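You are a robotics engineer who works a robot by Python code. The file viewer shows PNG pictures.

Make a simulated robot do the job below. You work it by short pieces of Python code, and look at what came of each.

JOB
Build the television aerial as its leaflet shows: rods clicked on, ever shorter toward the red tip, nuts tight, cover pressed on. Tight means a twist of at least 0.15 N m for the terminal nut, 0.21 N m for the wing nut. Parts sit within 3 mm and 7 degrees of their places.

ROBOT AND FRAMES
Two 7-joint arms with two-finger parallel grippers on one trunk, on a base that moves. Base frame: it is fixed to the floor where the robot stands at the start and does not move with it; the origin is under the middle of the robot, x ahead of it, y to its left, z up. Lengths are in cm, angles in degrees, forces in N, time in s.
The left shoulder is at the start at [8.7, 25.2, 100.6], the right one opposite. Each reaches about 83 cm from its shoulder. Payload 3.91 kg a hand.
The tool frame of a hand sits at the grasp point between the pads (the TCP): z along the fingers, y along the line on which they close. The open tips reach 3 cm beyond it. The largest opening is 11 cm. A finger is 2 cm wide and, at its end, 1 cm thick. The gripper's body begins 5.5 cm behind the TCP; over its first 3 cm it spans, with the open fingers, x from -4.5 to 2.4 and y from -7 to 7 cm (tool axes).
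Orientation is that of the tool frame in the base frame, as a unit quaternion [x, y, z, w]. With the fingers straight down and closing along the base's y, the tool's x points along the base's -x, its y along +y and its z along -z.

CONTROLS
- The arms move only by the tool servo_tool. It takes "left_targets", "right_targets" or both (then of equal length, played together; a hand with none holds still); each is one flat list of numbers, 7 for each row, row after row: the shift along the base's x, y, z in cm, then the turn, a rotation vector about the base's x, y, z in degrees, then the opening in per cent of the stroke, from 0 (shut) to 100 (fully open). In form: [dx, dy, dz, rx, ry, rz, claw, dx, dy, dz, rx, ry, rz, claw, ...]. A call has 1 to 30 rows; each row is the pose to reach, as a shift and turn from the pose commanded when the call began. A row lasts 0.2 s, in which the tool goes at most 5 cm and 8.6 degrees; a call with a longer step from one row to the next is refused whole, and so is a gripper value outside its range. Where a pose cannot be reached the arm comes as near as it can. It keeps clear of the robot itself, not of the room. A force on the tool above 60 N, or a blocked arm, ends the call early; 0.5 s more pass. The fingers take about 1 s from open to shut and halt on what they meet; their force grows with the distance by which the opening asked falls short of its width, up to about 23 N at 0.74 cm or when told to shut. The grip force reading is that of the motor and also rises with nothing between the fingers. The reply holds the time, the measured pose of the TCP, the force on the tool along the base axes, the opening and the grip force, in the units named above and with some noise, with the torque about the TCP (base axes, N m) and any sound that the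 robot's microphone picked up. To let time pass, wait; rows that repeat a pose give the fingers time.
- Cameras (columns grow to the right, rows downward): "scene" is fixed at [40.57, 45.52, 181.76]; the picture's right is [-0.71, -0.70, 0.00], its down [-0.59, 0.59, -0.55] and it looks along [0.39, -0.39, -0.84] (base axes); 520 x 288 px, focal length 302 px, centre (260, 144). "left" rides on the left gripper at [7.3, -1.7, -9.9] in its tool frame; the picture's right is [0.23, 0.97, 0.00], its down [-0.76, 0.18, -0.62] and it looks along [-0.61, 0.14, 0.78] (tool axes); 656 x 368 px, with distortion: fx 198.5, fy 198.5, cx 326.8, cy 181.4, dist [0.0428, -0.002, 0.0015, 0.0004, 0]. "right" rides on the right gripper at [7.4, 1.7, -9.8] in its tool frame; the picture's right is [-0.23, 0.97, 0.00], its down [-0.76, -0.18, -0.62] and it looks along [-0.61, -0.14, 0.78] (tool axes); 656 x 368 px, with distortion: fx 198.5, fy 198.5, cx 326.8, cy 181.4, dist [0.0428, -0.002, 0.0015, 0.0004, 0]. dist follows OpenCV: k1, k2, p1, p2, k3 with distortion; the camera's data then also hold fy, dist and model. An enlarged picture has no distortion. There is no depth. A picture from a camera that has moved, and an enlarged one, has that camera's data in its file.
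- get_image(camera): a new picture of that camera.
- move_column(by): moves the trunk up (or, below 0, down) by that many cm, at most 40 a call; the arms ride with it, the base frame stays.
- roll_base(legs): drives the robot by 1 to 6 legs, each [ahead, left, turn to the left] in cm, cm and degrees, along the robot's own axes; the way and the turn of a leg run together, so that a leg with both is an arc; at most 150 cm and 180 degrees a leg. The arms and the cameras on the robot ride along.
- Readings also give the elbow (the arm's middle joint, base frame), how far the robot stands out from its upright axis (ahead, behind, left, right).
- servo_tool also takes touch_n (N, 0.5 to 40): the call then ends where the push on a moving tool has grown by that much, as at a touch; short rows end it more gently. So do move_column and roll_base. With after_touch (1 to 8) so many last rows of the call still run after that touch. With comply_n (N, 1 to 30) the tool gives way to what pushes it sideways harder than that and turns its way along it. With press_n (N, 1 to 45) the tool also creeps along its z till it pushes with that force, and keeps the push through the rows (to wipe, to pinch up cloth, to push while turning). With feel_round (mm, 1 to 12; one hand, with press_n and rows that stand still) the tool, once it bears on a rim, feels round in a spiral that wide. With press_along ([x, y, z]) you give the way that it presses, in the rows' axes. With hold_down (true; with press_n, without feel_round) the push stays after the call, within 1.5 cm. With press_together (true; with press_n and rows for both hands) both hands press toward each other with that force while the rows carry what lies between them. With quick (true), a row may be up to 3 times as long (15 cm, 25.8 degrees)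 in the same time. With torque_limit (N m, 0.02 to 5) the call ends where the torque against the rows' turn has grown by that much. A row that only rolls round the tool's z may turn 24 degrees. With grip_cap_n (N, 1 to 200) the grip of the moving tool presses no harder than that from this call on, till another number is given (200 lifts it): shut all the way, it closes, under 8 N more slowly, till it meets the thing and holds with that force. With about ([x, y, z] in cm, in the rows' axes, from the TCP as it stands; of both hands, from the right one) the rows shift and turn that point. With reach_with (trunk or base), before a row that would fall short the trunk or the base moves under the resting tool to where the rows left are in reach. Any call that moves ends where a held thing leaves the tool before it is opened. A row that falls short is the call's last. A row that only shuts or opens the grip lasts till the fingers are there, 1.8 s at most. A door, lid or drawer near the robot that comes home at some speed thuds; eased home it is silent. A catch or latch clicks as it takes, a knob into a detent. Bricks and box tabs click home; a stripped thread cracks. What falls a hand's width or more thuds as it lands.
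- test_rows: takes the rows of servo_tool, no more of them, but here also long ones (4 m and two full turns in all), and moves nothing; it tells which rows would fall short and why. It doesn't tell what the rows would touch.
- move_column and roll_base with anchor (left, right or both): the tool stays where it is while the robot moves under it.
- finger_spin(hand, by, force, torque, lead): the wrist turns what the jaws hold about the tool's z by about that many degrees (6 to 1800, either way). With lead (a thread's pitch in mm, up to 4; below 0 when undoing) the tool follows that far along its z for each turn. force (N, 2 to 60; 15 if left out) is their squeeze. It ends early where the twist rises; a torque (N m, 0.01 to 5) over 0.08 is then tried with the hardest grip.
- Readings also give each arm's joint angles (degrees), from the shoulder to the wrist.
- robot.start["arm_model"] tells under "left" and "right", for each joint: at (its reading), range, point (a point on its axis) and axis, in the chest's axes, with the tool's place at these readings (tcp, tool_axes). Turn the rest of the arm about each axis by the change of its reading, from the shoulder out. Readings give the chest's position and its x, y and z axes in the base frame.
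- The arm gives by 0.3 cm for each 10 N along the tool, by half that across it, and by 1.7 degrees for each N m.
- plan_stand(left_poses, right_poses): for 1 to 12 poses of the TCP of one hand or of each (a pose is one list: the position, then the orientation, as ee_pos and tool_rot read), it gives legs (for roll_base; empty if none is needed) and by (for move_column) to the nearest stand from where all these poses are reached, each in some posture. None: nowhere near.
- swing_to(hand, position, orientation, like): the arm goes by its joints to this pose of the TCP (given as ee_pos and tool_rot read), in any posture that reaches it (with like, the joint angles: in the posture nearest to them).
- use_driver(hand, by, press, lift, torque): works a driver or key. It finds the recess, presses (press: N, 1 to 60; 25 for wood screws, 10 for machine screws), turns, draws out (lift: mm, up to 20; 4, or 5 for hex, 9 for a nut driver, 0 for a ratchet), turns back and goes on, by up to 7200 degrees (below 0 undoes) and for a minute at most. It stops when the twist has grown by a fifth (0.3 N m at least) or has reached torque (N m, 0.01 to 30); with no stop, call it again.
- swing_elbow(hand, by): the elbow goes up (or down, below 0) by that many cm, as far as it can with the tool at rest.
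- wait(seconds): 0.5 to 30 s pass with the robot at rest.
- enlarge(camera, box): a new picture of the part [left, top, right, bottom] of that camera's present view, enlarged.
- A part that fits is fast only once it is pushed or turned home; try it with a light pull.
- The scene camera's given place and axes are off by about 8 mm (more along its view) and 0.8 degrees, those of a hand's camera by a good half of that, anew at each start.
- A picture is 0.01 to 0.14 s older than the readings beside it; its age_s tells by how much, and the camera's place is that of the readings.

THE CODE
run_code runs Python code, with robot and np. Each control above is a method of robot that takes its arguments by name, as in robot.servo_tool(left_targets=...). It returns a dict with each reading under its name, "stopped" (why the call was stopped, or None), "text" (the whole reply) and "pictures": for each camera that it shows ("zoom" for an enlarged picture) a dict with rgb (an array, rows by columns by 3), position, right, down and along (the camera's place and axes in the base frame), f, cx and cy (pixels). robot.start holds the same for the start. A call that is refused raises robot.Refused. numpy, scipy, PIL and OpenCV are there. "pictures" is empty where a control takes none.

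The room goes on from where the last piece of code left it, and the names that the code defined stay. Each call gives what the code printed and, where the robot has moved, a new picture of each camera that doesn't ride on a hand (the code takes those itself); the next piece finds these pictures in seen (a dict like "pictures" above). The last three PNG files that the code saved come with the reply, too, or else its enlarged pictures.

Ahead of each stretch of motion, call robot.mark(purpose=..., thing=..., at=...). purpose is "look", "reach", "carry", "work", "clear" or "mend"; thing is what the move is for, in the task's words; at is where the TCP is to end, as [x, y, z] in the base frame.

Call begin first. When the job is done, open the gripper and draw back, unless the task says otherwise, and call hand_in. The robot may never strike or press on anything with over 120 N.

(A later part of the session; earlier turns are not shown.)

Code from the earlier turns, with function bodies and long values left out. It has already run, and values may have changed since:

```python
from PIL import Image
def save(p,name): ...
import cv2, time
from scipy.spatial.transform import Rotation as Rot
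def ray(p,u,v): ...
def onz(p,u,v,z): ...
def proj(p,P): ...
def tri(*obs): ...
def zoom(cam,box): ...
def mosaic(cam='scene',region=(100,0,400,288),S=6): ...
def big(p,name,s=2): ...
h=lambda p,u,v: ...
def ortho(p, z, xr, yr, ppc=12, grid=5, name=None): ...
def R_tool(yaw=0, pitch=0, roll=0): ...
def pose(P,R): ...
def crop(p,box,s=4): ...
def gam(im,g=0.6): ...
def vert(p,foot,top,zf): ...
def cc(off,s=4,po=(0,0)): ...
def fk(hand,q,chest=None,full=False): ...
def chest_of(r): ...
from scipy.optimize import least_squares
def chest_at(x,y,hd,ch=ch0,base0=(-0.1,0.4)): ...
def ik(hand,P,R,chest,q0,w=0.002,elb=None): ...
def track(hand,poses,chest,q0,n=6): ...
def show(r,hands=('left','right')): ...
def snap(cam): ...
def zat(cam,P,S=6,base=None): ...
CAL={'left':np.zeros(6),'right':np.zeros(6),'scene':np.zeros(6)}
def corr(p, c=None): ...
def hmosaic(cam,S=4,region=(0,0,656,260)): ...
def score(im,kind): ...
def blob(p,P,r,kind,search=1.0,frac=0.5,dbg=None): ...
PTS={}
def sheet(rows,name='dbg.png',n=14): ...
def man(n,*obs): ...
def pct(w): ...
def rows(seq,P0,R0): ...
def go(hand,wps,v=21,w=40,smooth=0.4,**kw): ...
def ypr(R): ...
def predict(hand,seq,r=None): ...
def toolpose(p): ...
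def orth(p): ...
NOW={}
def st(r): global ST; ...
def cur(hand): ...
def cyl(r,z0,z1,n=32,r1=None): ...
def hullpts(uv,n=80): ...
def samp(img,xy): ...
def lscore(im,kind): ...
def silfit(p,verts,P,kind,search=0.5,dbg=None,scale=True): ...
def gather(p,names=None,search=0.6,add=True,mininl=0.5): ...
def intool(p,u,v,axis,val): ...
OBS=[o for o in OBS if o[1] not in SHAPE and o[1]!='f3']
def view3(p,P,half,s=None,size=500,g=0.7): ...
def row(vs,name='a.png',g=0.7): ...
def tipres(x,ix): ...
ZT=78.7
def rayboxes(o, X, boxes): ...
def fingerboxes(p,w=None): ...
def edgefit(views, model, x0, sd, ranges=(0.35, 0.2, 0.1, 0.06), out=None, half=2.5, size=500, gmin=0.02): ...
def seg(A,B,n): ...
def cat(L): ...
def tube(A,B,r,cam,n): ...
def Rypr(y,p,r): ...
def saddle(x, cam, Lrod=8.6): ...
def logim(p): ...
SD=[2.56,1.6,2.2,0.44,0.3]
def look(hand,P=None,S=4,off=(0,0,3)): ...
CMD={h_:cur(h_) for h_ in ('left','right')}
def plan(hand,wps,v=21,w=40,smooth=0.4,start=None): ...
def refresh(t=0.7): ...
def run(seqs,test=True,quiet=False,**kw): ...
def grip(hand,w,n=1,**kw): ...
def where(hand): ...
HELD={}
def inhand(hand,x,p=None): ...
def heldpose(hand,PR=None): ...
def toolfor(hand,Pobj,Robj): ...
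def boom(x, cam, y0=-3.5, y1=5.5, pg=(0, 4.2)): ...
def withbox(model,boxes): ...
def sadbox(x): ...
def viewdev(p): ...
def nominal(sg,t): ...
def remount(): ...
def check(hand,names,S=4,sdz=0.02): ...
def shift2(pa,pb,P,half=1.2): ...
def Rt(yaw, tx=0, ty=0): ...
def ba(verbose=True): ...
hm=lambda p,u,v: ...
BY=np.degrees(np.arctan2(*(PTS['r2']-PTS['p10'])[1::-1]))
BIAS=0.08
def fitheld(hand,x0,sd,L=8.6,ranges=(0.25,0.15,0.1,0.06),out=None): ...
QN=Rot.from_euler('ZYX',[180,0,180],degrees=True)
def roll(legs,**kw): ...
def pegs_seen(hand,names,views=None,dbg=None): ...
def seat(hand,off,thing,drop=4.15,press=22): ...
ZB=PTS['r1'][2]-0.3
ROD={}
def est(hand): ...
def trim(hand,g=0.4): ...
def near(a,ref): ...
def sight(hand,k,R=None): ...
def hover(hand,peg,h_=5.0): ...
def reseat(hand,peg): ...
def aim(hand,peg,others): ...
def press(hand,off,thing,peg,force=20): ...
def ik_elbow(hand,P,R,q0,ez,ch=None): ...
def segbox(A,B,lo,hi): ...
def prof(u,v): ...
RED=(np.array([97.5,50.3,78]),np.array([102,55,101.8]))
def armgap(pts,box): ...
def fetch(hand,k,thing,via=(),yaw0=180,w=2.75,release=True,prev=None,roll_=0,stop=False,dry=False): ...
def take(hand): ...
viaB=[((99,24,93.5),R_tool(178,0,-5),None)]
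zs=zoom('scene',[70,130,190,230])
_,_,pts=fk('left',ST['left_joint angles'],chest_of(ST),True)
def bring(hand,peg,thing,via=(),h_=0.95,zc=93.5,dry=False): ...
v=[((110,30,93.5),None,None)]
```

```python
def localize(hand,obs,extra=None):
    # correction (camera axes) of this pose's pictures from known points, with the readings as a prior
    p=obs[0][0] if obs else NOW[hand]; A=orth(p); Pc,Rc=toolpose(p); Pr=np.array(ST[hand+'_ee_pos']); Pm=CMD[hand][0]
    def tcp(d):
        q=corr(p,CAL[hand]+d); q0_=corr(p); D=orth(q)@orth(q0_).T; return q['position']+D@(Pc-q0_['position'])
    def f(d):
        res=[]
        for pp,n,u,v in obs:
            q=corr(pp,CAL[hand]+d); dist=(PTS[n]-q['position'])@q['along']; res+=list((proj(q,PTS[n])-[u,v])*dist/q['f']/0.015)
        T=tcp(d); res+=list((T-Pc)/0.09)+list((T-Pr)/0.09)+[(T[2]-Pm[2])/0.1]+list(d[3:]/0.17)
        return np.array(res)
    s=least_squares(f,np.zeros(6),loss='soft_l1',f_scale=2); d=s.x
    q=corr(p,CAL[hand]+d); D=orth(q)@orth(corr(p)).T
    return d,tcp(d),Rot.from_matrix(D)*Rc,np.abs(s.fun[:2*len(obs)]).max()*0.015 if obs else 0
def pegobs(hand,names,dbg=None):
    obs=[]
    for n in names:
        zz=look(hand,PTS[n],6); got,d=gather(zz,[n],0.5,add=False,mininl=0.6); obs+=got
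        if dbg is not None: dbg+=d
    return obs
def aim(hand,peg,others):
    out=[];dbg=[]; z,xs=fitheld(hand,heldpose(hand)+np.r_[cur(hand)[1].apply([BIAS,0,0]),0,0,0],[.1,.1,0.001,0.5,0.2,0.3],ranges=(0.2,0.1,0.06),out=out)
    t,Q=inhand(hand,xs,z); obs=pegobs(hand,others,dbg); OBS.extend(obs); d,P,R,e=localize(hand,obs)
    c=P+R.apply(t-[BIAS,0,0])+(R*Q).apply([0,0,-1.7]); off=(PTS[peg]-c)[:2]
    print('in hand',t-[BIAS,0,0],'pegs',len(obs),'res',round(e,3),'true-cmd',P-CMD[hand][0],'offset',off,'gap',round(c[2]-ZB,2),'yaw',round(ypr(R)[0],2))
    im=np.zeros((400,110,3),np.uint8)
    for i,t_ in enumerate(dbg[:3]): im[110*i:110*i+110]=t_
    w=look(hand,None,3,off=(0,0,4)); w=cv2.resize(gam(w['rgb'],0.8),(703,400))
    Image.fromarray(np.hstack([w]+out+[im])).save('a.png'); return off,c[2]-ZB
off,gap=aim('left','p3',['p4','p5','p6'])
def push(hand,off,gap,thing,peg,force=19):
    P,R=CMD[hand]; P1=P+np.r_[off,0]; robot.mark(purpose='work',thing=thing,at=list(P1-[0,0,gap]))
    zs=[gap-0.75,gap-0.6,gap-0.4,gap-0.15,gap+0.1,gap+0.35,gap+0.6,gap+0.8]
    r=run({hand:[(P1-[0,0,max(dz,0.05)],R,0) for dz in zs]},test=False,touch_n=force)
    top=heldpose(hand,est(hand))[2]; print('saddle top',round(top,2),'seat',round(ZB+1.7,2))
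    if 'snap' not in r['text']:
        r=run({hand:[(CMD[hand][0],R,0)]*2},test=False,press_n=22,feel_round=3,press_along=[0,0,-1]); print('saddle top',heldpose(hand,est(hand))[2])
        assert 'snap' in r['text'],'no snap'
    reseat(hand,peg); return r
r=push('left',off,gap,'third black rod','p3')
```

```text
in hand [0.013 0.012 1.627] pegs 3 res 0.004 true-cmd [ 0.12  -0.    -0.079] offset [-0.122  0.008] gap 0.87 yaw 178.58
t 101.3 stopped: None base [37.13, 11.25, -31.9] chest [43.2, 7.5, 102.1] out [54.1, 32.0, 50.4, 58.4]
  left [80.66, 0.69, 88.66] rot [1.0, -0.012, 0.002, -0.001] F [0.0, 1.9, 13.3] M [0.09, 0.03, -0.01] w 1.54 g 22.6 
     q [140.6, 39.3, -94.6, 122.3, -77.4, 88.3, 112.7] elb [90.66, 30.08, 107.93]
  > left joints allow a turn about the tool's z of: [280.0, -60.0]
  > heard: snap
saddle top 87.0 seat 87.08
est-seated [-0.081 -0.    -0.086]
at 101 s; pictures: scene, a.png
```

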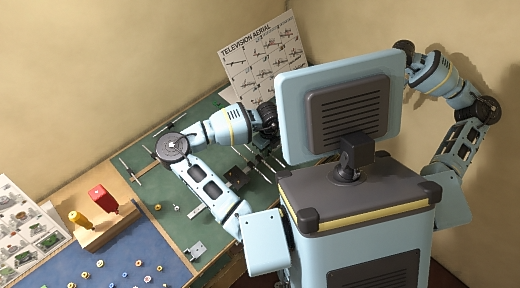

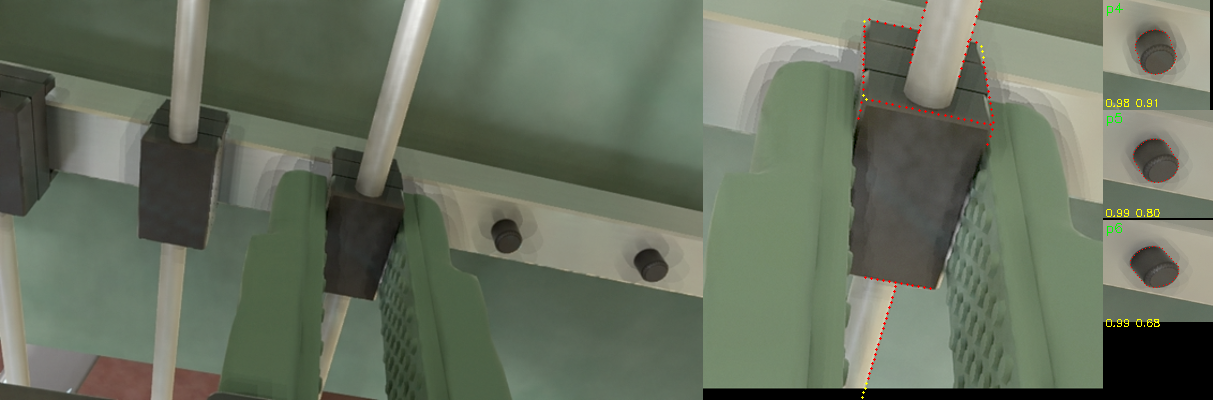

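```python
Ph,Rh=hover('left','p3',0.95); CMD['left']=(np.r_[CMD['left'][0][:2],Ph[2]-0.079-gap-0.8],Rh)
r=run({'left':[(CMD['left'][0]+[0,0,0.85],Rh,0)]},test=False); where('left')
def push(hand,off,gap,thing,peg,force=22):
    P,R=CMD[hand]; P1=P+np.r_[off,0]; robot.mark(purpose='work',thing=thing,at=list(P1-[0,0,gap]))
    zs=[gap-0.75,gap-0.6,gap-0.35,gap,gap+0.4,gap+0.85,gap+0.4,gap]
    r=run({hand:[(P1-[0,0,max(dz,0.05)],R,0) for dz in zs]},test=False,touch_n=force)
    top=heldpose(hand,est(hand))[2]; print('saddle top',round(top,2),'seat',round(ZB+1.7,2))
    if 'snap' not in r['text']:
        r=run({hand:[(CMD[hand][0],R,0)]*2},test=False,press_n=22,feel_round=3,press_along=[0,0,-1]); print('saddle top',heldpose(hand,est(hand))[2])
        assert 'snap' in r['text'],'no snap'
    Pt,Rt_=toolfor(hand,[*PTS[peg][:2],ZB+1.7],Rypr(BY+90,0,0)); print('est-seated',est(hand)[0]-Pt)
    CMD[hand]=(Pt,R if not r['stopped'] else est(hand)[1]); return r
x0=ROD['F'][0]; print(x0)
for yaw0,ro in ((90,14),(270,-14)):
    R=R_tool(near(x0[3],yaw0),0,ro); print(R.apply([0,0,-1]),R.apply([1,0,0]))
    pr=fetch('left','F','',via=[((105,12,93.5),R_tool((yaw0+180)/2,0,ro/2),None)],yaw0=yaw0,roll_=ro,dry=True); print(len(pr),np.round(pr[-1][0]),pr[-1][1],pr[-1][2][[3,5]])
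WALLX=lambda y:125.57+(y-16.7)*0.0277
def wallgap(P,R,w):
    pts=[(x,y,z) for x in(-2.45,2.45) for y in(-5.4,5.4) for z in(-5.55,-7.4)]+[(x,y,-11) for x in(-2.45,2.45) for y in(-5.5,5.5)]+[(x,y,z) for x in(-1.4,1.4) for y in(-w/2-2.1,w/2+2.1) for z in (-4,-5.5)]+[(7.3+a,-1.7+b,-9.9+c) for a in(-2.3,2.3) for b in(-2.3,2.3) for c in(-2.3,2.3)]
    X=P+R.apply(pts); W=P+R.apply([0,0,-19]); return round(float((WALLX(X[:,1])-X[:,0]).min()),2),round(WALLX(W[1])-W[0]-6.5,2)
for ro in (10,12,14,16):
    R=R_tool(near(x0[3],90),0,ro); print(ro,wallgap(np.r_[x0[:2],80.2]+R.apply([0,0,-2.35]),R,2.75))
```

```text
t 102.0 stopped: None base [37.13, 11.24, -31.9] chest [43.23, 7.48, 102.08] out [54.2, 32.0, 50.4, 58.4]
  left [80.64, 0.79, 88.93] rot [1.0, -0.012, 0.002, -0.001] F [0.6, 0.5, -0.6] M [-0.01, 0.0, 0.01] w 1.54 g 23.1 
     q [140.8, 39.4, -94.2, 122.3, -77.0, 88.6, 112.7] elb [90.4, 29.8, 107.83]
  > left joints allow a turn about the tool's z of: [280.0, -60.0]
  > heard: pop
  true [80.557  0.772 88.828] [178.561  -0.161  -0.049] | true-cmd [-0.2    0.051  0.069] [ 0.045 -0.162 -0.203]
[121.3    17.508  80.9   -88.242   0.      0.   ]
[0.242 0.007 0.97 ] [ 0.031 -1.     0.   ]
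20 [126.  28. -94.  11. -83.  99. -74.] 4.240213618262567 [[ 90.94   23.047 101.076]
 [121.459  18.441 101.211]]
[0.242 0.007 0.97 ] [-0.031  1.    -0.   ]
20 [ 127.   28. -102.   11.  -75.   98.  106.] 4.255116722525373 [[ 90.94   23.044 101.075]
 [121.458  18.437 101.209]]
10 (-3.58, np.float64(-5.91))
12 (-4.0, np.float64(-6.64))
14 (-4.41, np.float64(-7.37))
16 (-4.81, np.float64(-8.09))
at 102 s; pictures: scene
```

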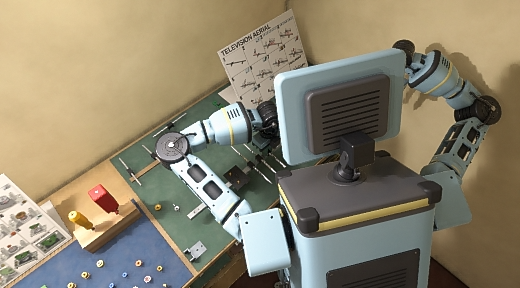

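```python
P,R=CMD['left']; robot.mark(purpose='mend',thing='third black rod',at=list(P-[0,0,0.2]))
r=run({'left':[(P-[0,0,dz],R,0) for dz in (0.15,0.35,0.55,0.75,0.95,1.15)]},test=False,touch_n=16)
print('saddle top',heldpose('left',est('left'))[2],'seat',ZB+1.7)
off,gap=aim('left','p3',['p4','p5','p6'])
def push(hand,off,gap,thing,peg,force=16):
    P,R=CMD[hand]; P1=P+np.r_[off,0]; robot.mark(purpose='work',thing=thing,at=list(P1-[0,0,gap]))
    zs=[gap-0.75,gap-0.6,gap-0.35,gap,gap+0.3,gap+0.55,gap+0.8,gap+1.05,gap+1.3]
    r=run({hand:[(P1-[0,0,max(dz,0.05)],R,0) for dz in zs]},test=False,touch_n=force)
    top=heldpose(hand,est(hand))[2]; print('saddle top',round(top,2),'seat',round(ZB+1.7,2))
    assert r['stopped'],'no force stop'
    if 'snap' not in r['text']:
        r=run({hand:[(CMD[hand][0],R,0)]*2},test=False,press_n=22,feel_round=3,press_along=[0,0,-1]); print('saddle top',heldpose(hand,est(hand))[2])
        assert 'snap' in r['text'],'no snap'
    assert 'pop' not in r['text'],'pop'
    Pt,Rt_=toolfor(hand,[*PTS[peg][:2],ZB+1.7],Rypr(BY+90,0,0)); print('est-seated',est(hand)[0]-Pt)
    CMD[hand]=(np.r_[Pt[:2],(Pt[2]+est(hand)[0][2])/2],R); return r
```

```text
t 103.8 stopped: stopped in row 6 (left hand): the force on the tool changed by as much as was asked; the commanded pose now lies on the row's line, as far along as the tool got base [37.13, 11.24, -31.9] chest [43.25, 7.48, 102.08] out [54.2, 32.0, 50.5, 58.4]
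  left [80.66, 0.76, 88.55] rot [1.0, -0.012, 0.002, -0.001] F [0.5, -0.4, 0.3] M [0.03, 0.03, 0.04] w 1.54 g 22.8 
     q [140.4, 39.4, -94.2, 122.3, -77.4, 88.5, 112.8] elb [90.66, 29.86, 107.81]
  > left joints allow a turn about the tool's z of: [280.0, -60.0]
  > heard: snap
  > stopped in row 6 (left hand): the force on the tool changed by as much as was asked; the commanded pose now lies on the row's line, as far along as the tool got
saddle top 86.87673715138456 seat 87.08148125655157
in hand [0.011 0.014 1.627] pegs 3 res 0.005 true-cmd [ 0.002 -0.001  0.079] offset [0.07  0.015] gap -0.17 yaw 178.61
at 104 s; pictures: scene, a.png
```

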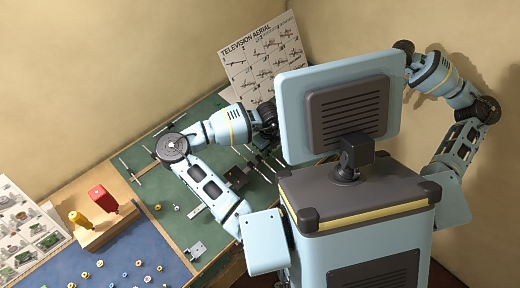

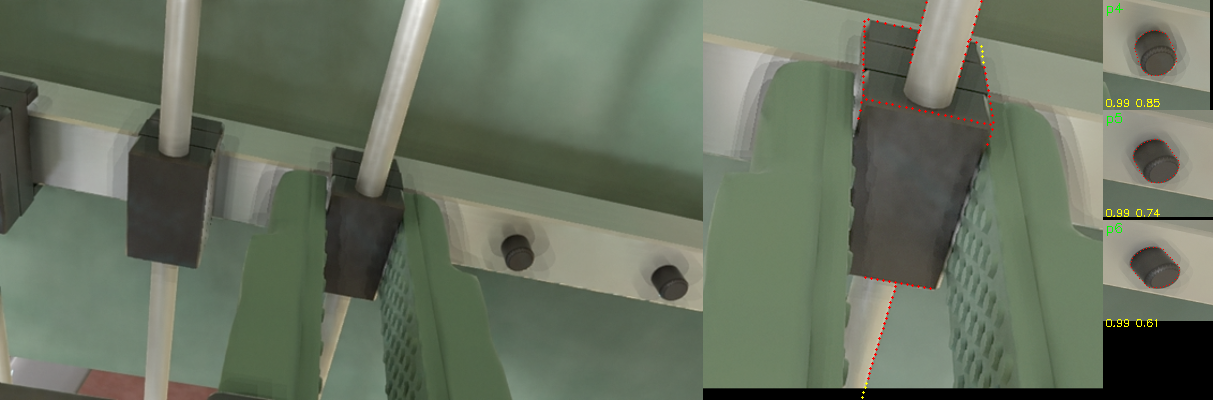

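```python
SEAT=ZB+1.58
def hover(hand,peg,h_=5.0): return toolfor(hand,[*PTS[peg][:2],SEAT+h_],Rypr(BY+90,0,0))
def aim(hand,peg,others,extra=()):
    out=[];dbg=[]; z,xs=fitheld(hand,heldpose(hand)+np.r_[cur(hand)[1].apply([BIAS,0,0]),0,0,0],[.1,.1,0.001,0.5,0.2,0.3],ranges=(0.2,0.1,0.06),out=out)
    t,Q=inhand(hand,xs,z); obs=pegobs(hand,others,dbg); OBS.extend(obs); d,P,R,e=localize(hand,obs+list(extra))
    c=P+R.apply(t-[BIAS-0.03,0,0])+(R*Q).apply([0,0,-1.58]); off=(PTS[peg]-c)[:2]
    print('in hand',t-[BIAS,0,0],'pegs',len(obs),'res',round(e,3),'true-cmd',P-CMD[hand][0],'offset',off,'gap',round(c[2]-ZB,2),'yaw',round(ypr(R)[0],2))
    im=np.zeros((400,110,3),np.uint8)
    for i,t_ in enumerate(dbg[:3]): im[110*i:110*i+110]=t_
    w=look(hand,None,3,off=(0,0,4)); w=cv2.resize(gam(w['rgb'],0.8),(703,400))
    Image.fromarray(np.hstack([w]+out+[im])).save('a.png'); return off,c[2]-ZB
def push(hand,off,gap,thing,peg,force=16):
    P,R=CMD[hand]; P1=P+np.r_[off,0]; robot.mark(purpose='work',thing=thing,at=list(P1-[0,0,gap]))
    zs=[gap-0.85,gap-0.7,gap-0.45,gap-0.1,gap+0.2,gap+0.45,gap+0.7,gap+0.95,gap+1.2]
    r=run({hand:[(P1-[0,0,max(dz,0.05)],R,0) for dz in zs]},test=False,touch_n=force)
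    top=heldpose(hand,est(hand))[2]; print('saddle top',round(top,2),'seat',round(SEAT,2))
    assert r['stopped'],'no force stop'
    if 'snap' not in r['text']:
        r=run({hand:[(CMD[hand][0],R,0)]*2},test=False,press_n=22,feel_round=3,press_along=[0,0,-1]); print('saddle top',heldpose(hand,est(hand))[2])
        assert 'snap' in r['text'],'no snap'
    assert 'pop' not in r['text'],'pop'
    Pt,Rt_=toolfor(hand,[*PTS[peg][:2],SEAT],Rypr(BY+90,0,0)); print('est-seated',est(hand)[0]-Pt)
    CMD[hand]=((Pt+est(hand)[0])/2,R); return r
CMD['left']=((toolfor('left',[*PTS['p3'][:2],SEAT],Rh*QN)[0]+est('left')[0])/2,Rh); print(CMD['left'][0])
x0=ROD['F'][0]
for ro in (10,12,14,16):
    R=R_tool(near(x0[3],270),0,ro); print(ro,wallgap(np.r_[x0[:2],80.2]+R.apply([0,0,-2.35]),R,2.75))
viaF=[((106,13,93.5),R_tool(262,0,12),None)]
pr=fetch('left','F','',via=viaF,yaw0=270,roll_=15,dry=True); print(len(pr),np.round(pr[-1][0]),pr[-1][1],pr[-1][2][[3,5]])
```

```text
[80.716  0.73  88.546]
10 (0.21, np.float64(1.49))
12 (0.51, np.float64(2.23))
14 (0.83, np.float64(2.95))
16 (1.14, np.float64(3.67))
22 [ 131.   49. -102.   58.  -93.   75.  134.] 1.1476572737369158e-05 [[ 90.551  34.996 102.814]
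 [115.786  17.336 100.831]]
at 104 s; pictures: none, as the robot has not moved
```

```python
G=fetch('left','F','fourth black rod',via=viaF,yaw0=270,roll_=15,prev='third black rod',stop=True); show(ST,['left'])
X,yaw=sight('left','F')
VL6=hmosaic('left',3); VL6['w']=ST['left_width']; Image.fromarray(VL6['rgb']).resize((1640,650),Image.LANCZOS).save('a.png')
```

```text
elbow [90.45, 35.7, 103.3] F [-0.2, -0.2, 0.3] est-cmd [-0.089 -0.167  0.016]
t 108.7 stopped: None base [37.13, 11.25, -31.9] chest [43.19, 7.42, 101.51] out [71.6, 32.0, 55.7, 58.3]
  left [119.93, 17.29, 84.99] rot [0.69, 0.712, 0.093, 0.091] F [-0.2, -0.2, 0.3] M [0.04, 0.0, -0.01] w 2.74 g 0.1 
     q [134.7, 49.9, -101.9, 61.1, -93.1, 77.9, 135.3] elb [90.45, 35.7, 103.3]
  > left joints allow a turn about the tool's z of: [300.0, -30.0]
F fit [121.35   17.455  80.9   -88.326] known [121.3    17.508  80.9   -88.242] -> aim [121.443  17.529  80.878] -88.3
at 109 s; pictures: scene, s.png, a.png
```

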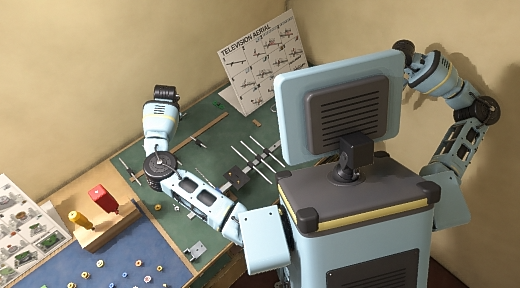

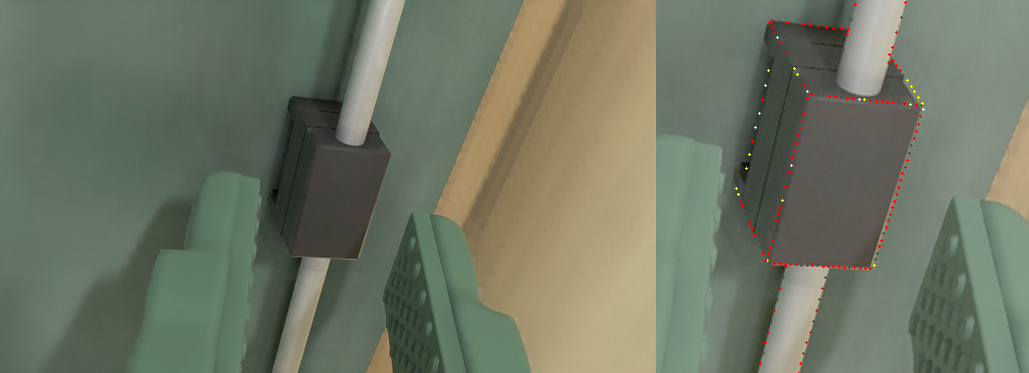

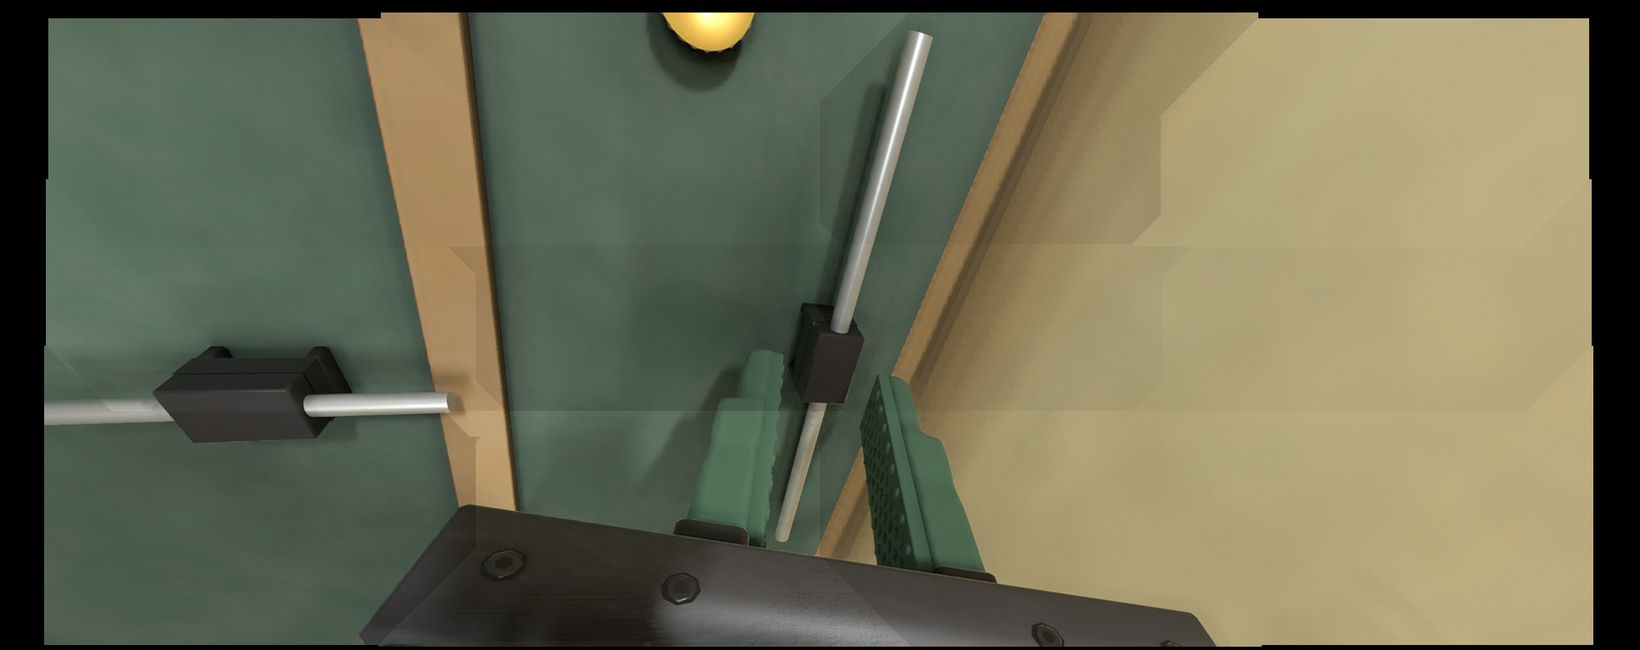

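```python
k=VL6['rgb'].shape[1]/1640
E=[onz(corr(VL6),u*k,v*k,78.6) for u,v in [(1078,14),(990,200),(915,360)]]; print(E,[round(WALLX(e[1]),2) for e in E])
if min(e[0]-WALLX(e[1]) for e in E)>-0.5:
    G2=G+[0.1,0,0]
    r=go('left',[(G2,None,None,5)],touch_n=5)
    z=take('left')
```

```text
[array([126.224,  27.851,  78.6  ]), array([125.993,  23.047,  78.6  ]), array([125.734,  17.019,  78.6  ])] [np.float64(125.88), np.float64(125.75), np.float64(125.58)]
t 110.3 stopped: None base [37.13, 11.25, -31.9] chest [43.19, 7.41, 101.51] out [72.2, 32.0, 55.4, 58.3]
  left [120.65, 17.49, 82.43] rot [0.69, 0.712, 0.093, 0.091] F [0.1, 0.1, 0.1] M [0.02, 0.0, 0.0] w 2.74 g 0.0 
     q [131.8, 49.0, -101.8, 58.3, -93.1, 75.2, 134.0] elb [90.63, 34.97, 102.65]
  > left joints allow a turn about the tool's z of: [300.0, -30.0]
width 1.53 F [0.0, 0.1, 0.0]
held [-0.155  0.03   1.63 ] roll in hand [ 0.028 -0.134 -0.678]
at 111 s; pictures: scene, t.png
```

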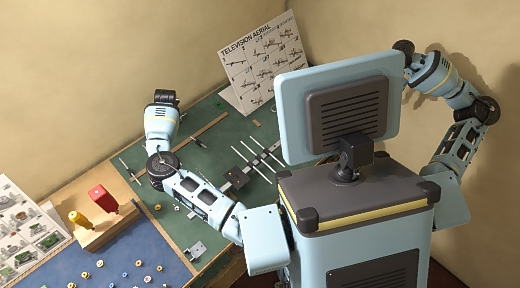

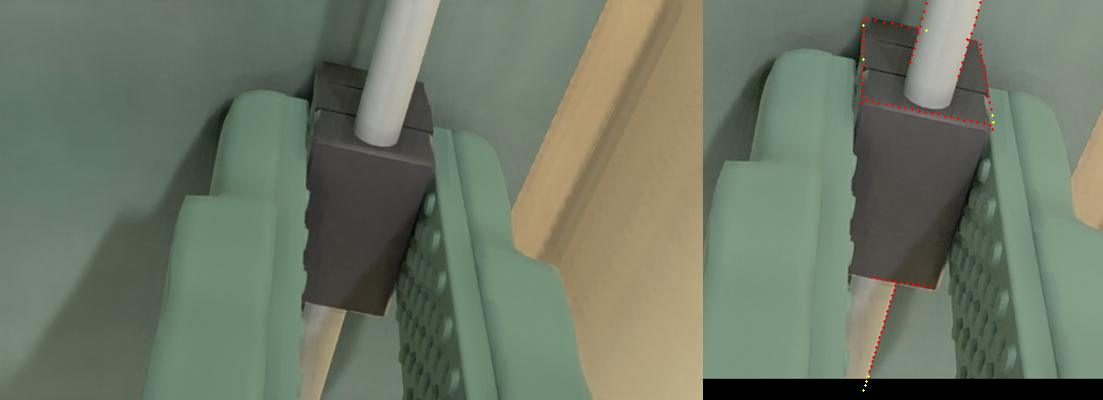

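```python
SEAT=ZB+1.62
def take(hand):
    r=grip(hand,0,quiet=True); w=r[hand+'_width']; print('width',w,'F',r[hand+'_ft_force']); return held(hand)
def held(hand):
    out=[]; Pc,Rc=cur(hand); Pm,Rm=CMD[hand]; ax=Rm.apply([0,0,-1]); a=np.arcsin(abs(Rm.apply([0,1,0])[2]))
    zc=ZT+0.8*np.sin(a)+1.1*np.cos(a); zt=((est(hand)[0][2]+Pm[2])/2-zc)/ax[2]-1.1
    z,xs=fitheld(hand,np.r_[Pc+Rc.apply([BIAS,0,zt]),(Rc*QN).as_euler('ZYX',degrees=True)],[.2,.1,0.001,0.5,0.2,0.3 if ax[2]>0.999 else 5],ranges=(0.3,0.2,0.1,0.06),out=out)
    t,Q=inhand(hand,xs,z); HELD[hand]=(np.array([t[0]-BIAS,0,t[2]]),QN); print('held',t-[BIAS,0,0],'roll in hand',(QN.inv()*Q).as_euler('ZYX',degrees=True))
    Image.fromarray(np.hstack([cv2.resize(gam(z['rgb'],0.7),(703,400))]+out)).save('t.png')
    assert 1.4<ST[hand+'_width']<1.64
    return z
def aim(hand,peg,others,extra=()):
    out=[];dbg=[]; z,xs=fitheld(hand,heldpose(hand)+np.r_[cur(hand)[1].apply([BIAS,0,0]),0,0,0],[.1,.1,0.001,0.5,0.2,0.3],ranges=(0.2,0.1,0.06),out=out)
    t,Q=inhand(hand,xs,z); obs=pegobs(hand,others,dbg); OBS.extend(obs); d,P,R,e=localize(hand,obs+list(extra))
    c=P+R.apply(t-[BIAS-0.01,0,0])+(R*Q).apply([0,0,-1.62]); off=(PTS[peg]-c)[:2]
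    print('in hand',t-[BIAS,0,0],'pegs',len(obs),'res',round(e,3),'true-cmd',P-CMD[hand][0],'offset',off,'gap',round(c[2]-ZB,2),'yaw',round(ypr(R)[0],2))
    im=np.zeros((400,110,3),np.uint8)
    for i,t_ in enumerate(dbg[:3]): im[110*i:110*i+110]=t_
    w=look(hand,None,3,off=(0,0,4)); w=cv2.resize(gam(w['rgb'],0.8),(703,400))
    Image.fromarray(np.hstack([w]+out+[im])).save('a.png'); return off,c[2]-ZB
held('left')
bring('left','p4','fourth black rod',via=[((112,14,92),R_tool(265,0,9),None),((100,6,93.5),R_tool(230,0,2),None)])
off,gap=aim('left','p4',['p5','p6','p7'])
```

```text
held [-0.056  0.005  1.462] roll in hand [ 0.023 -0.009 -1.366]
elbow [90.55, 26.02, 107.89] F [0.9, 0.4, 3.2] w 1.52 est-cmd [-0.042 -0.04  -0.05 ]
in hand [ 0.019 -0.053  1.462] pegs 3 res 0.006 true-cmd [-0.083 -0.031  0.024] offset [-0.016 -0.009] gap 0.97 yaw 178.7
at 115 s; pictures: scene, t.png, a.png
```

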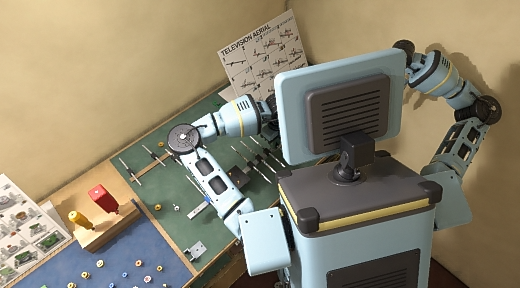

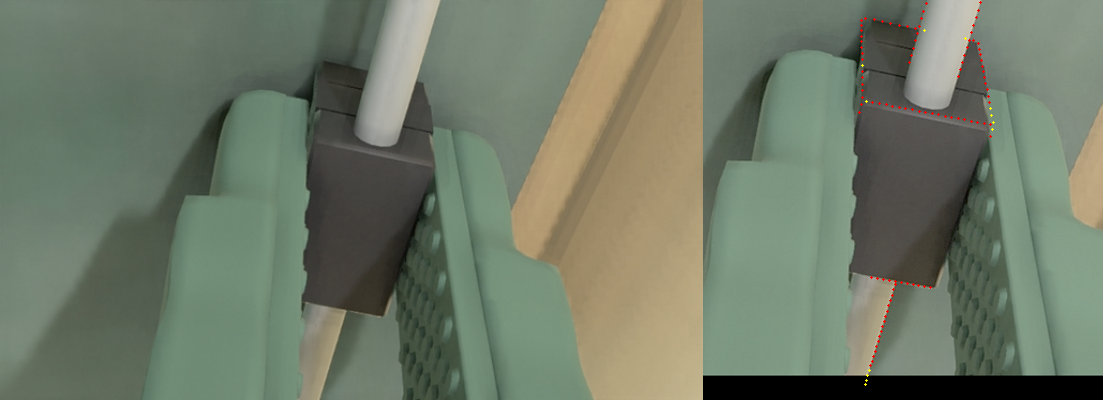

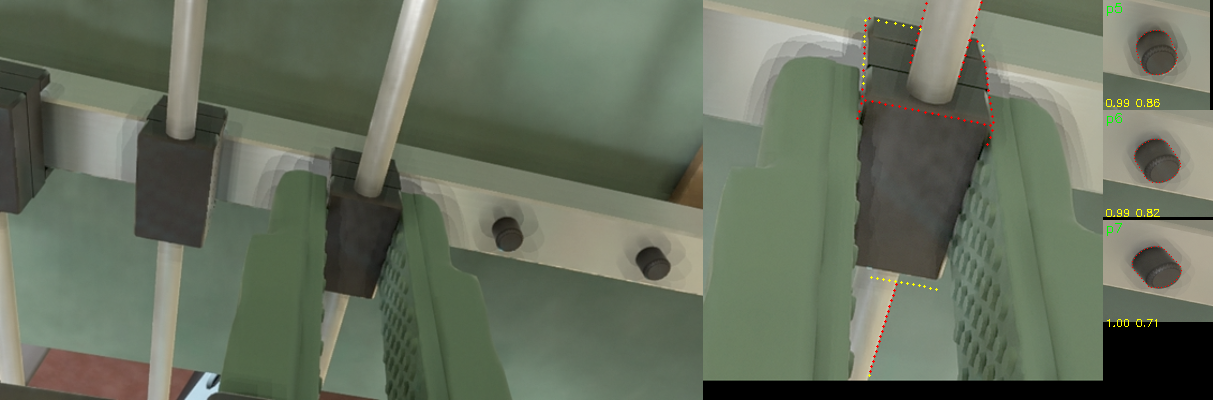

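```python
def fittool(hand,t0,sd=(0.2,0.01,0.25),sda=(0.3,1.0,0.5),L=8.6,out=None,zs=None):
    # saddle pose in the tool frame
    zs=zs or [look(hand,None,5,off=(0,0,2.3)),look(hand,None,5,off=(4.5,0,2))]; P,R=toolpose(zs[0])
    def m(x,c):
        Rw=R*QN*Rypr(*x[6:9]); return saddle(np.r_[P+R.apply(x[3:6]),Rw.as_euler('ZYX',degrees=True),SD],c,L)
    x,e=edgefit(zs,m,np.r_[P+R.apply(t0),t0,0,0,0],[0,0,0,*sd,*sda],out=out,ranges=(0.3,0.2,0.1,0.06),size=400); return x[3:],e[3:]
out=[]
for z0 in (1.5,1.7,1.9):
    print(fittool('left',[0.05,0,z0],L=16,out=out))
Image.fromarray(np.hstack(out[::2])).save('b.png')
r=robot.wait(seconds=0.5); print(r['left_ft_force'],r['left_moment'])
z=look('left',None,1,off=(0,0,3)); big(z,'c.png')
```

```text
(array([-0.108,  0.021,  1.886,  0.355,  2.047,  0.133]), array([0.01 , 0.004, 0.017, 0.042, 0.122, 0.184]))
(array([-0.017,  0.01 ,  1.82 , -0.041, -0.179, -0.211]), array([0.01 , 0.004, 0.017, 0.045, 0.147, 0.183]))
(array([-0.013,  0.01 ,  1.817, -0.055, -0.291, -0.234]), array([0.01 , 0.004, 0.017, 0.043, 0.136, 0.178]))
[-0.1, 0.6, 2.4] [0.05, -0.01, 0.01]
at 116 s; pictures: scene, b.png, c.png
```

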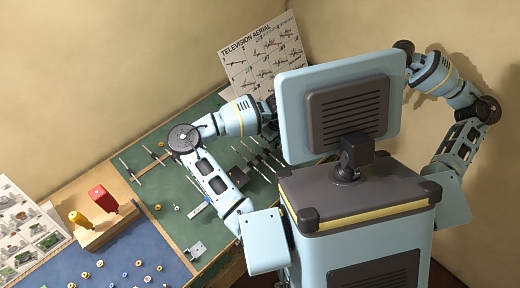

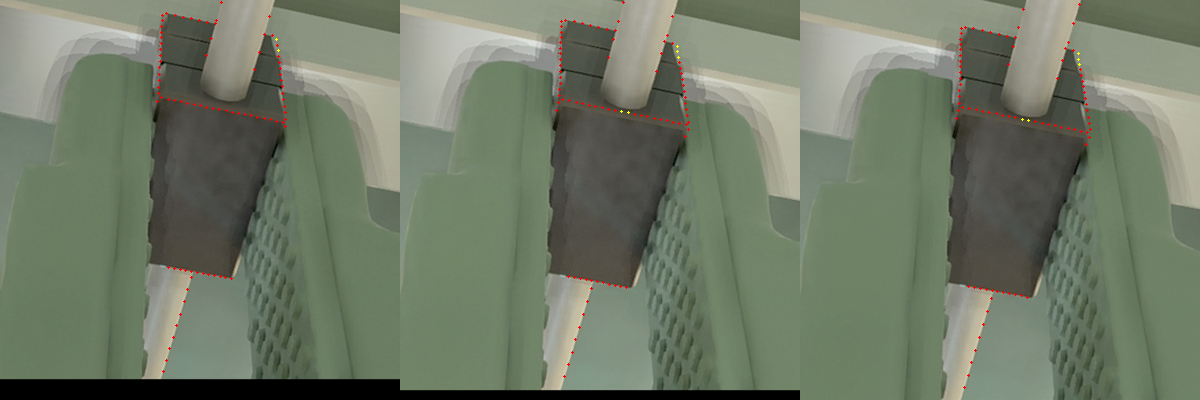

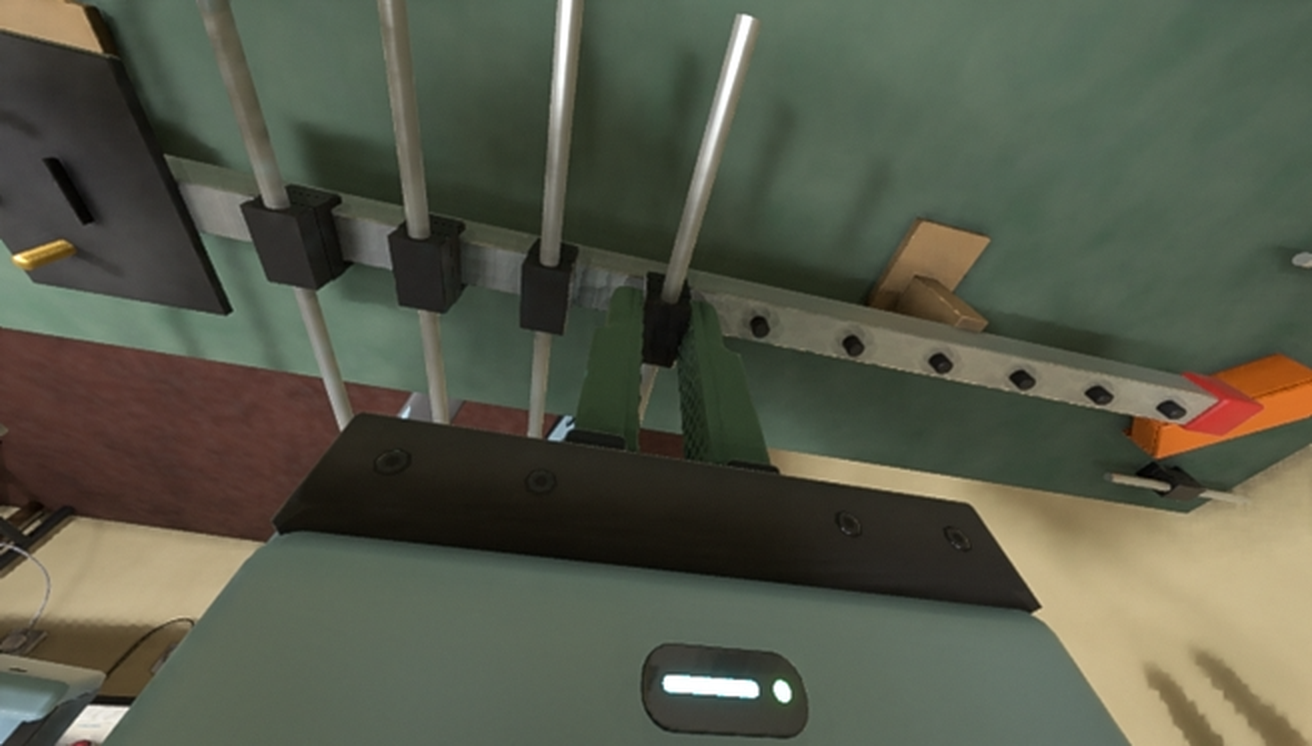

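```python
def aim(hand,peg,others,extra=(),L=8.6):
    out=[];dbg=[]; zs=[look(hand,None,5,off=(0,0,2.3))]
    x,e=fittool(hand,HELD[hand][0]+[BIAS,0,0],sd=(0.2,0.015,0.15),sda=(0.3,0.3,0.4),out=out,zs=zs,L=L); t=x[:3]; print('in hand',x,'was',HELD[hand][0]+[BIAS,0,0])
    if abs(t[2]-HELD[hand][0][2])<0.15:
        out=[]; x,e=fittool(hand,np.r_[t[:2],(t[2]+2*HELD[hand][0][2])/3],sd=(0.2,0.015,0),sda=(0.3,0.3,0.4),out=out,zs=zs,L=L); t=x[:3]
    HELD[hand]=(np.array([t[0]-BIAS,0,t[2]]),QN)
    obs=pegobs(hand,others,dbg); OBS.extend(obs); d,P,R,e=localize(hand,obs+list(extra))
    c=P+R.apply(HELD[hand][0]+[0.01,0,1.62]); off=(PTS[peg]-c)[:2]
    print('held',HELD[hand][0],'pegs',len(obs),'res',round(e,3),'true-cmd',P-CMD[hand][0],'offset',off,'gap',round(c[2]-ZB,2),'yaw',round(ypr(R)[0],2))
    im=np.zeros((400,110,3),np.uint8)
    for i,t_ in enumerate(dbg[:3]): im[110*i:110*i+110]=t_
    w=look(hand,None,3,off=(0,0,4)); w=cv2.resize(gam(w['rgb'],0.8),(703,400))
    Image.fromarray(np.hstack([w]+out+[im])).save('a.png'); return off,c[2]-ZB
st(r); HELD['left']=(np.array([-0.095,0,1.82]),QN)
off,gap=aim('left','p4',['p5','p6','p7'])
P,R=CMD['left']; run({'left':[(P+np.r_[off,0.2],R,0)]},test=False,quiet=True)
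r=push('left',np.zeros(2),gap+0.15,'fourth black rod','p4')
x0=ROD['A'][0]
for ro,pi in ((-13,0),(-16,0),(-16,3),(-18,3),(-18,0)):
    R=R_tool(x0[3],pi,ro); G=np.r_[x0[:2],80.2]+R.apply([0,0,-2.35]); q,e,pts=ik_elbow('left',G,R,[134,74,-101,69,-87,89,23],101.8); print(ro,pi,pts[5],armgap(pts,RED),wallgap(G,R,2.7))
```

```text
in hand [-0.018  0.011  1.822  0.001 -0.223 -0.1  ] was [-0.015  0.     1.82 ]
held [-0.097  0.     1.821] pegs 3 res 0.007 true-cmd [-0.084 -0.031  0.027] offset [0.102 0.042] gap 0.62 yaw 178.7
t 118.5 stopped: stopped in row 9 (left hand): the force on the tool changed by as much as was asked; the commanded pose now lies on the row's line, as far along as the tool got base [37.13, 11.24, -31.9] chest [43.22, 7.47, 102.06] out [54.2, 32.0, 46.8, 58.4]
  left [80.5, -3.28, 88.79] rot [1.0, -0.012, -0.001, 0.002] F [-2.4, -3.2, 1.7] M [0.09, 0.05, 0.0] w 1.52 g 22.6 
     q [138.1, 32.8, -92.4, 115.3, -78.2, 89.3, 112.8] elb [90.8, 26.26, 107.37]
  > left joints allow a turn about the tool's z of: [280.0, -60.0]
  > heard: snap
  > stopped in row 9 (left hand): the force on the tool changed by as much as was asked; the commanded pose now lies on the row's line, as far along as the tool got
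saddle top 86.93 seat 87.0
est-seated [-0.177  0.059 -0.075]
-13 0 [113.586  36.504 101.006] 0.6 (2.91, np.float64(6.03))
-16 0 [113.553  35.422 100.726] 1.0 (2.91, np.float64(6.03))
-16 3 [114.626  35.389 100.698] 1.2 (2.14, np.float64(4.96))
-18 3 [114.593  34.677 100.48 ] 1.5 (2.14, np.float64(4.97))
-18 0 [113.531  34.71  100.508] 1.3 (2.91, np.float64(6.04))
at 118 s; pictures: scene, a.png
```

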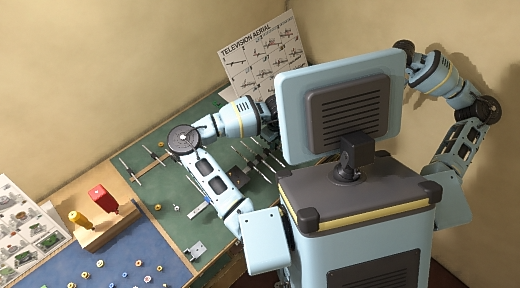

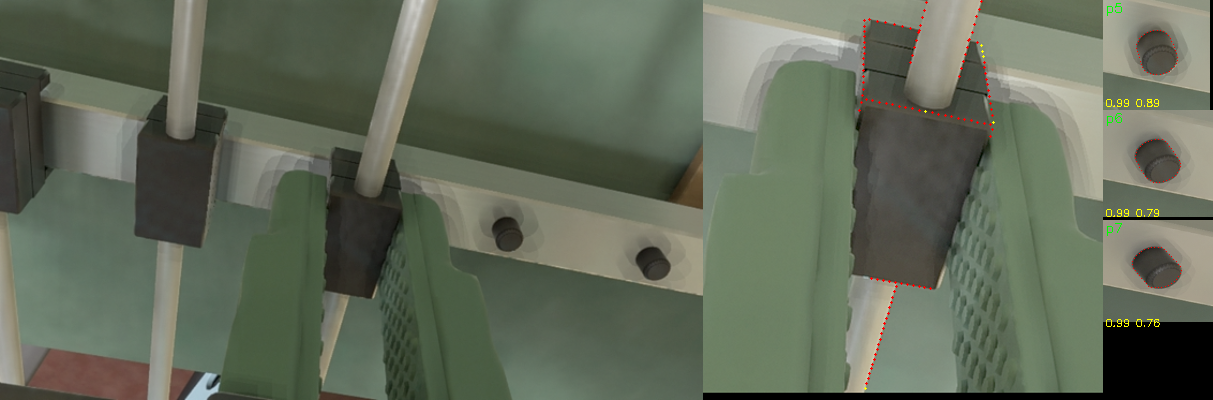

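```python
viaA=[((99,22,93.5),R_tool(178,0,-11),None),((110,34,91.5),R_tool(178.2,0,-18),None)]
print([armgap(p,RED) for q,e,p in fetch('left','A','',via=viaA,roll_=-18,dry=True)])
G=fetch('left','A','fifth black rod',via=viaA,roll_=-18,prev='fourth black rod',w=2.7,stop=True)
print('gap now',armgap(fk('left',ST['left_joint angles'],chest_of(ST),True)[2],RED))
X,yaw=sight('left','A')
zs=zoom('scene',[70,130,190,230]); big(zs,'a.png',2)
```

```text
[23.5, 23.6, 22.5, 19.9, 16.7, 13.5, 10.2, 7.1, 4.7, 3.7, 3.8, 3.6, 3.5, 3.7, 3.9, 3.0, 2.2, 1.7, 1.5, 1.3, 1.3]
elbow [85.55, 46.67, 102.64] F [0.1, 0.5, 0.3] est-cmd [ 0.129  0.095 -0.019]
gap now 1.7
A fit [113.745  41.464  80.9   178.217] known [113.734  41.311  80.9   178.249] -> aim [113.586  41.346  80.835] 178.1
at 123 s; pictures: scene, s.png, a.png
```

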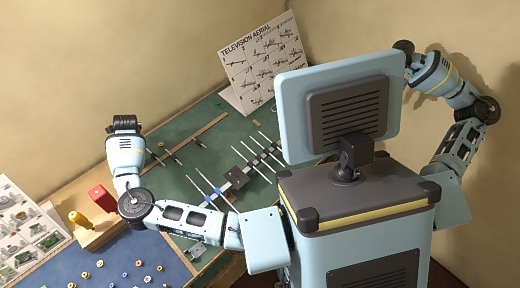

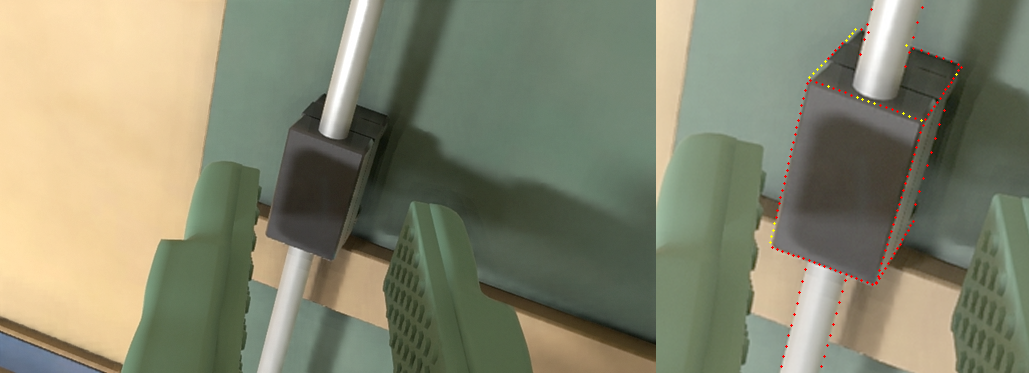

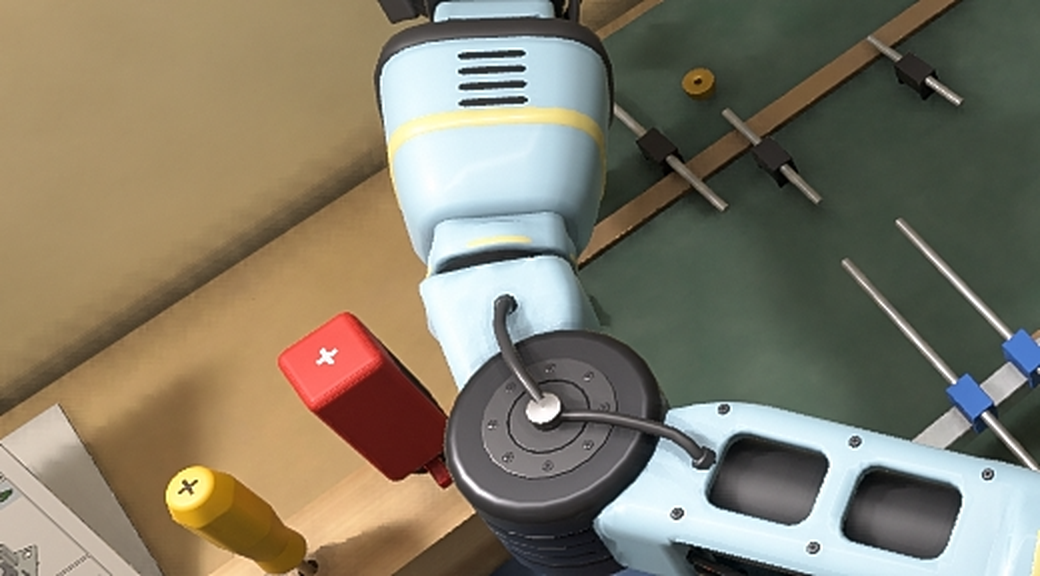

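```python
r=go('left',[(G+[-0.08,0.03,0.08],None,None,6)],quiet=True); print(r['left_ft_force'])
z=take('left')
bring('left','p5','fifth black rod',via=[((110,30,93),R_tool(178.5,0,-10),None),((100,14,93.5),R_tool(178.7,0,0),None)],h_=1.25)
off,gap=aim('left','p5',['p6','p7','p8'])
```

```text
[0.2, -0.5, -0.1]
width 1.53 F [0.0, 0.3, 0.2]
held [ 0.072 -0.019  1.541] roll in hand [0.114 0.011 1.216]
elbow [89.98, 22.11, 107.99] F [0.8, -0.2, -0.4] w 1.53 est-cmd [ 0.056  0.008 -0.139]
in hand [ 0.141 -0.001  1.569  0.135 -0.149  0.773] was [0.152 0.    1.541]
held [0.072 0.    1.551] pegs 3 res 0.006 true-cmd [ 0.054  0.043 -0.067] offset [-0.067 -0.034] gap 1.17 yaw 178.73
at 130 s; pictures: scene, t.png, a.png
```

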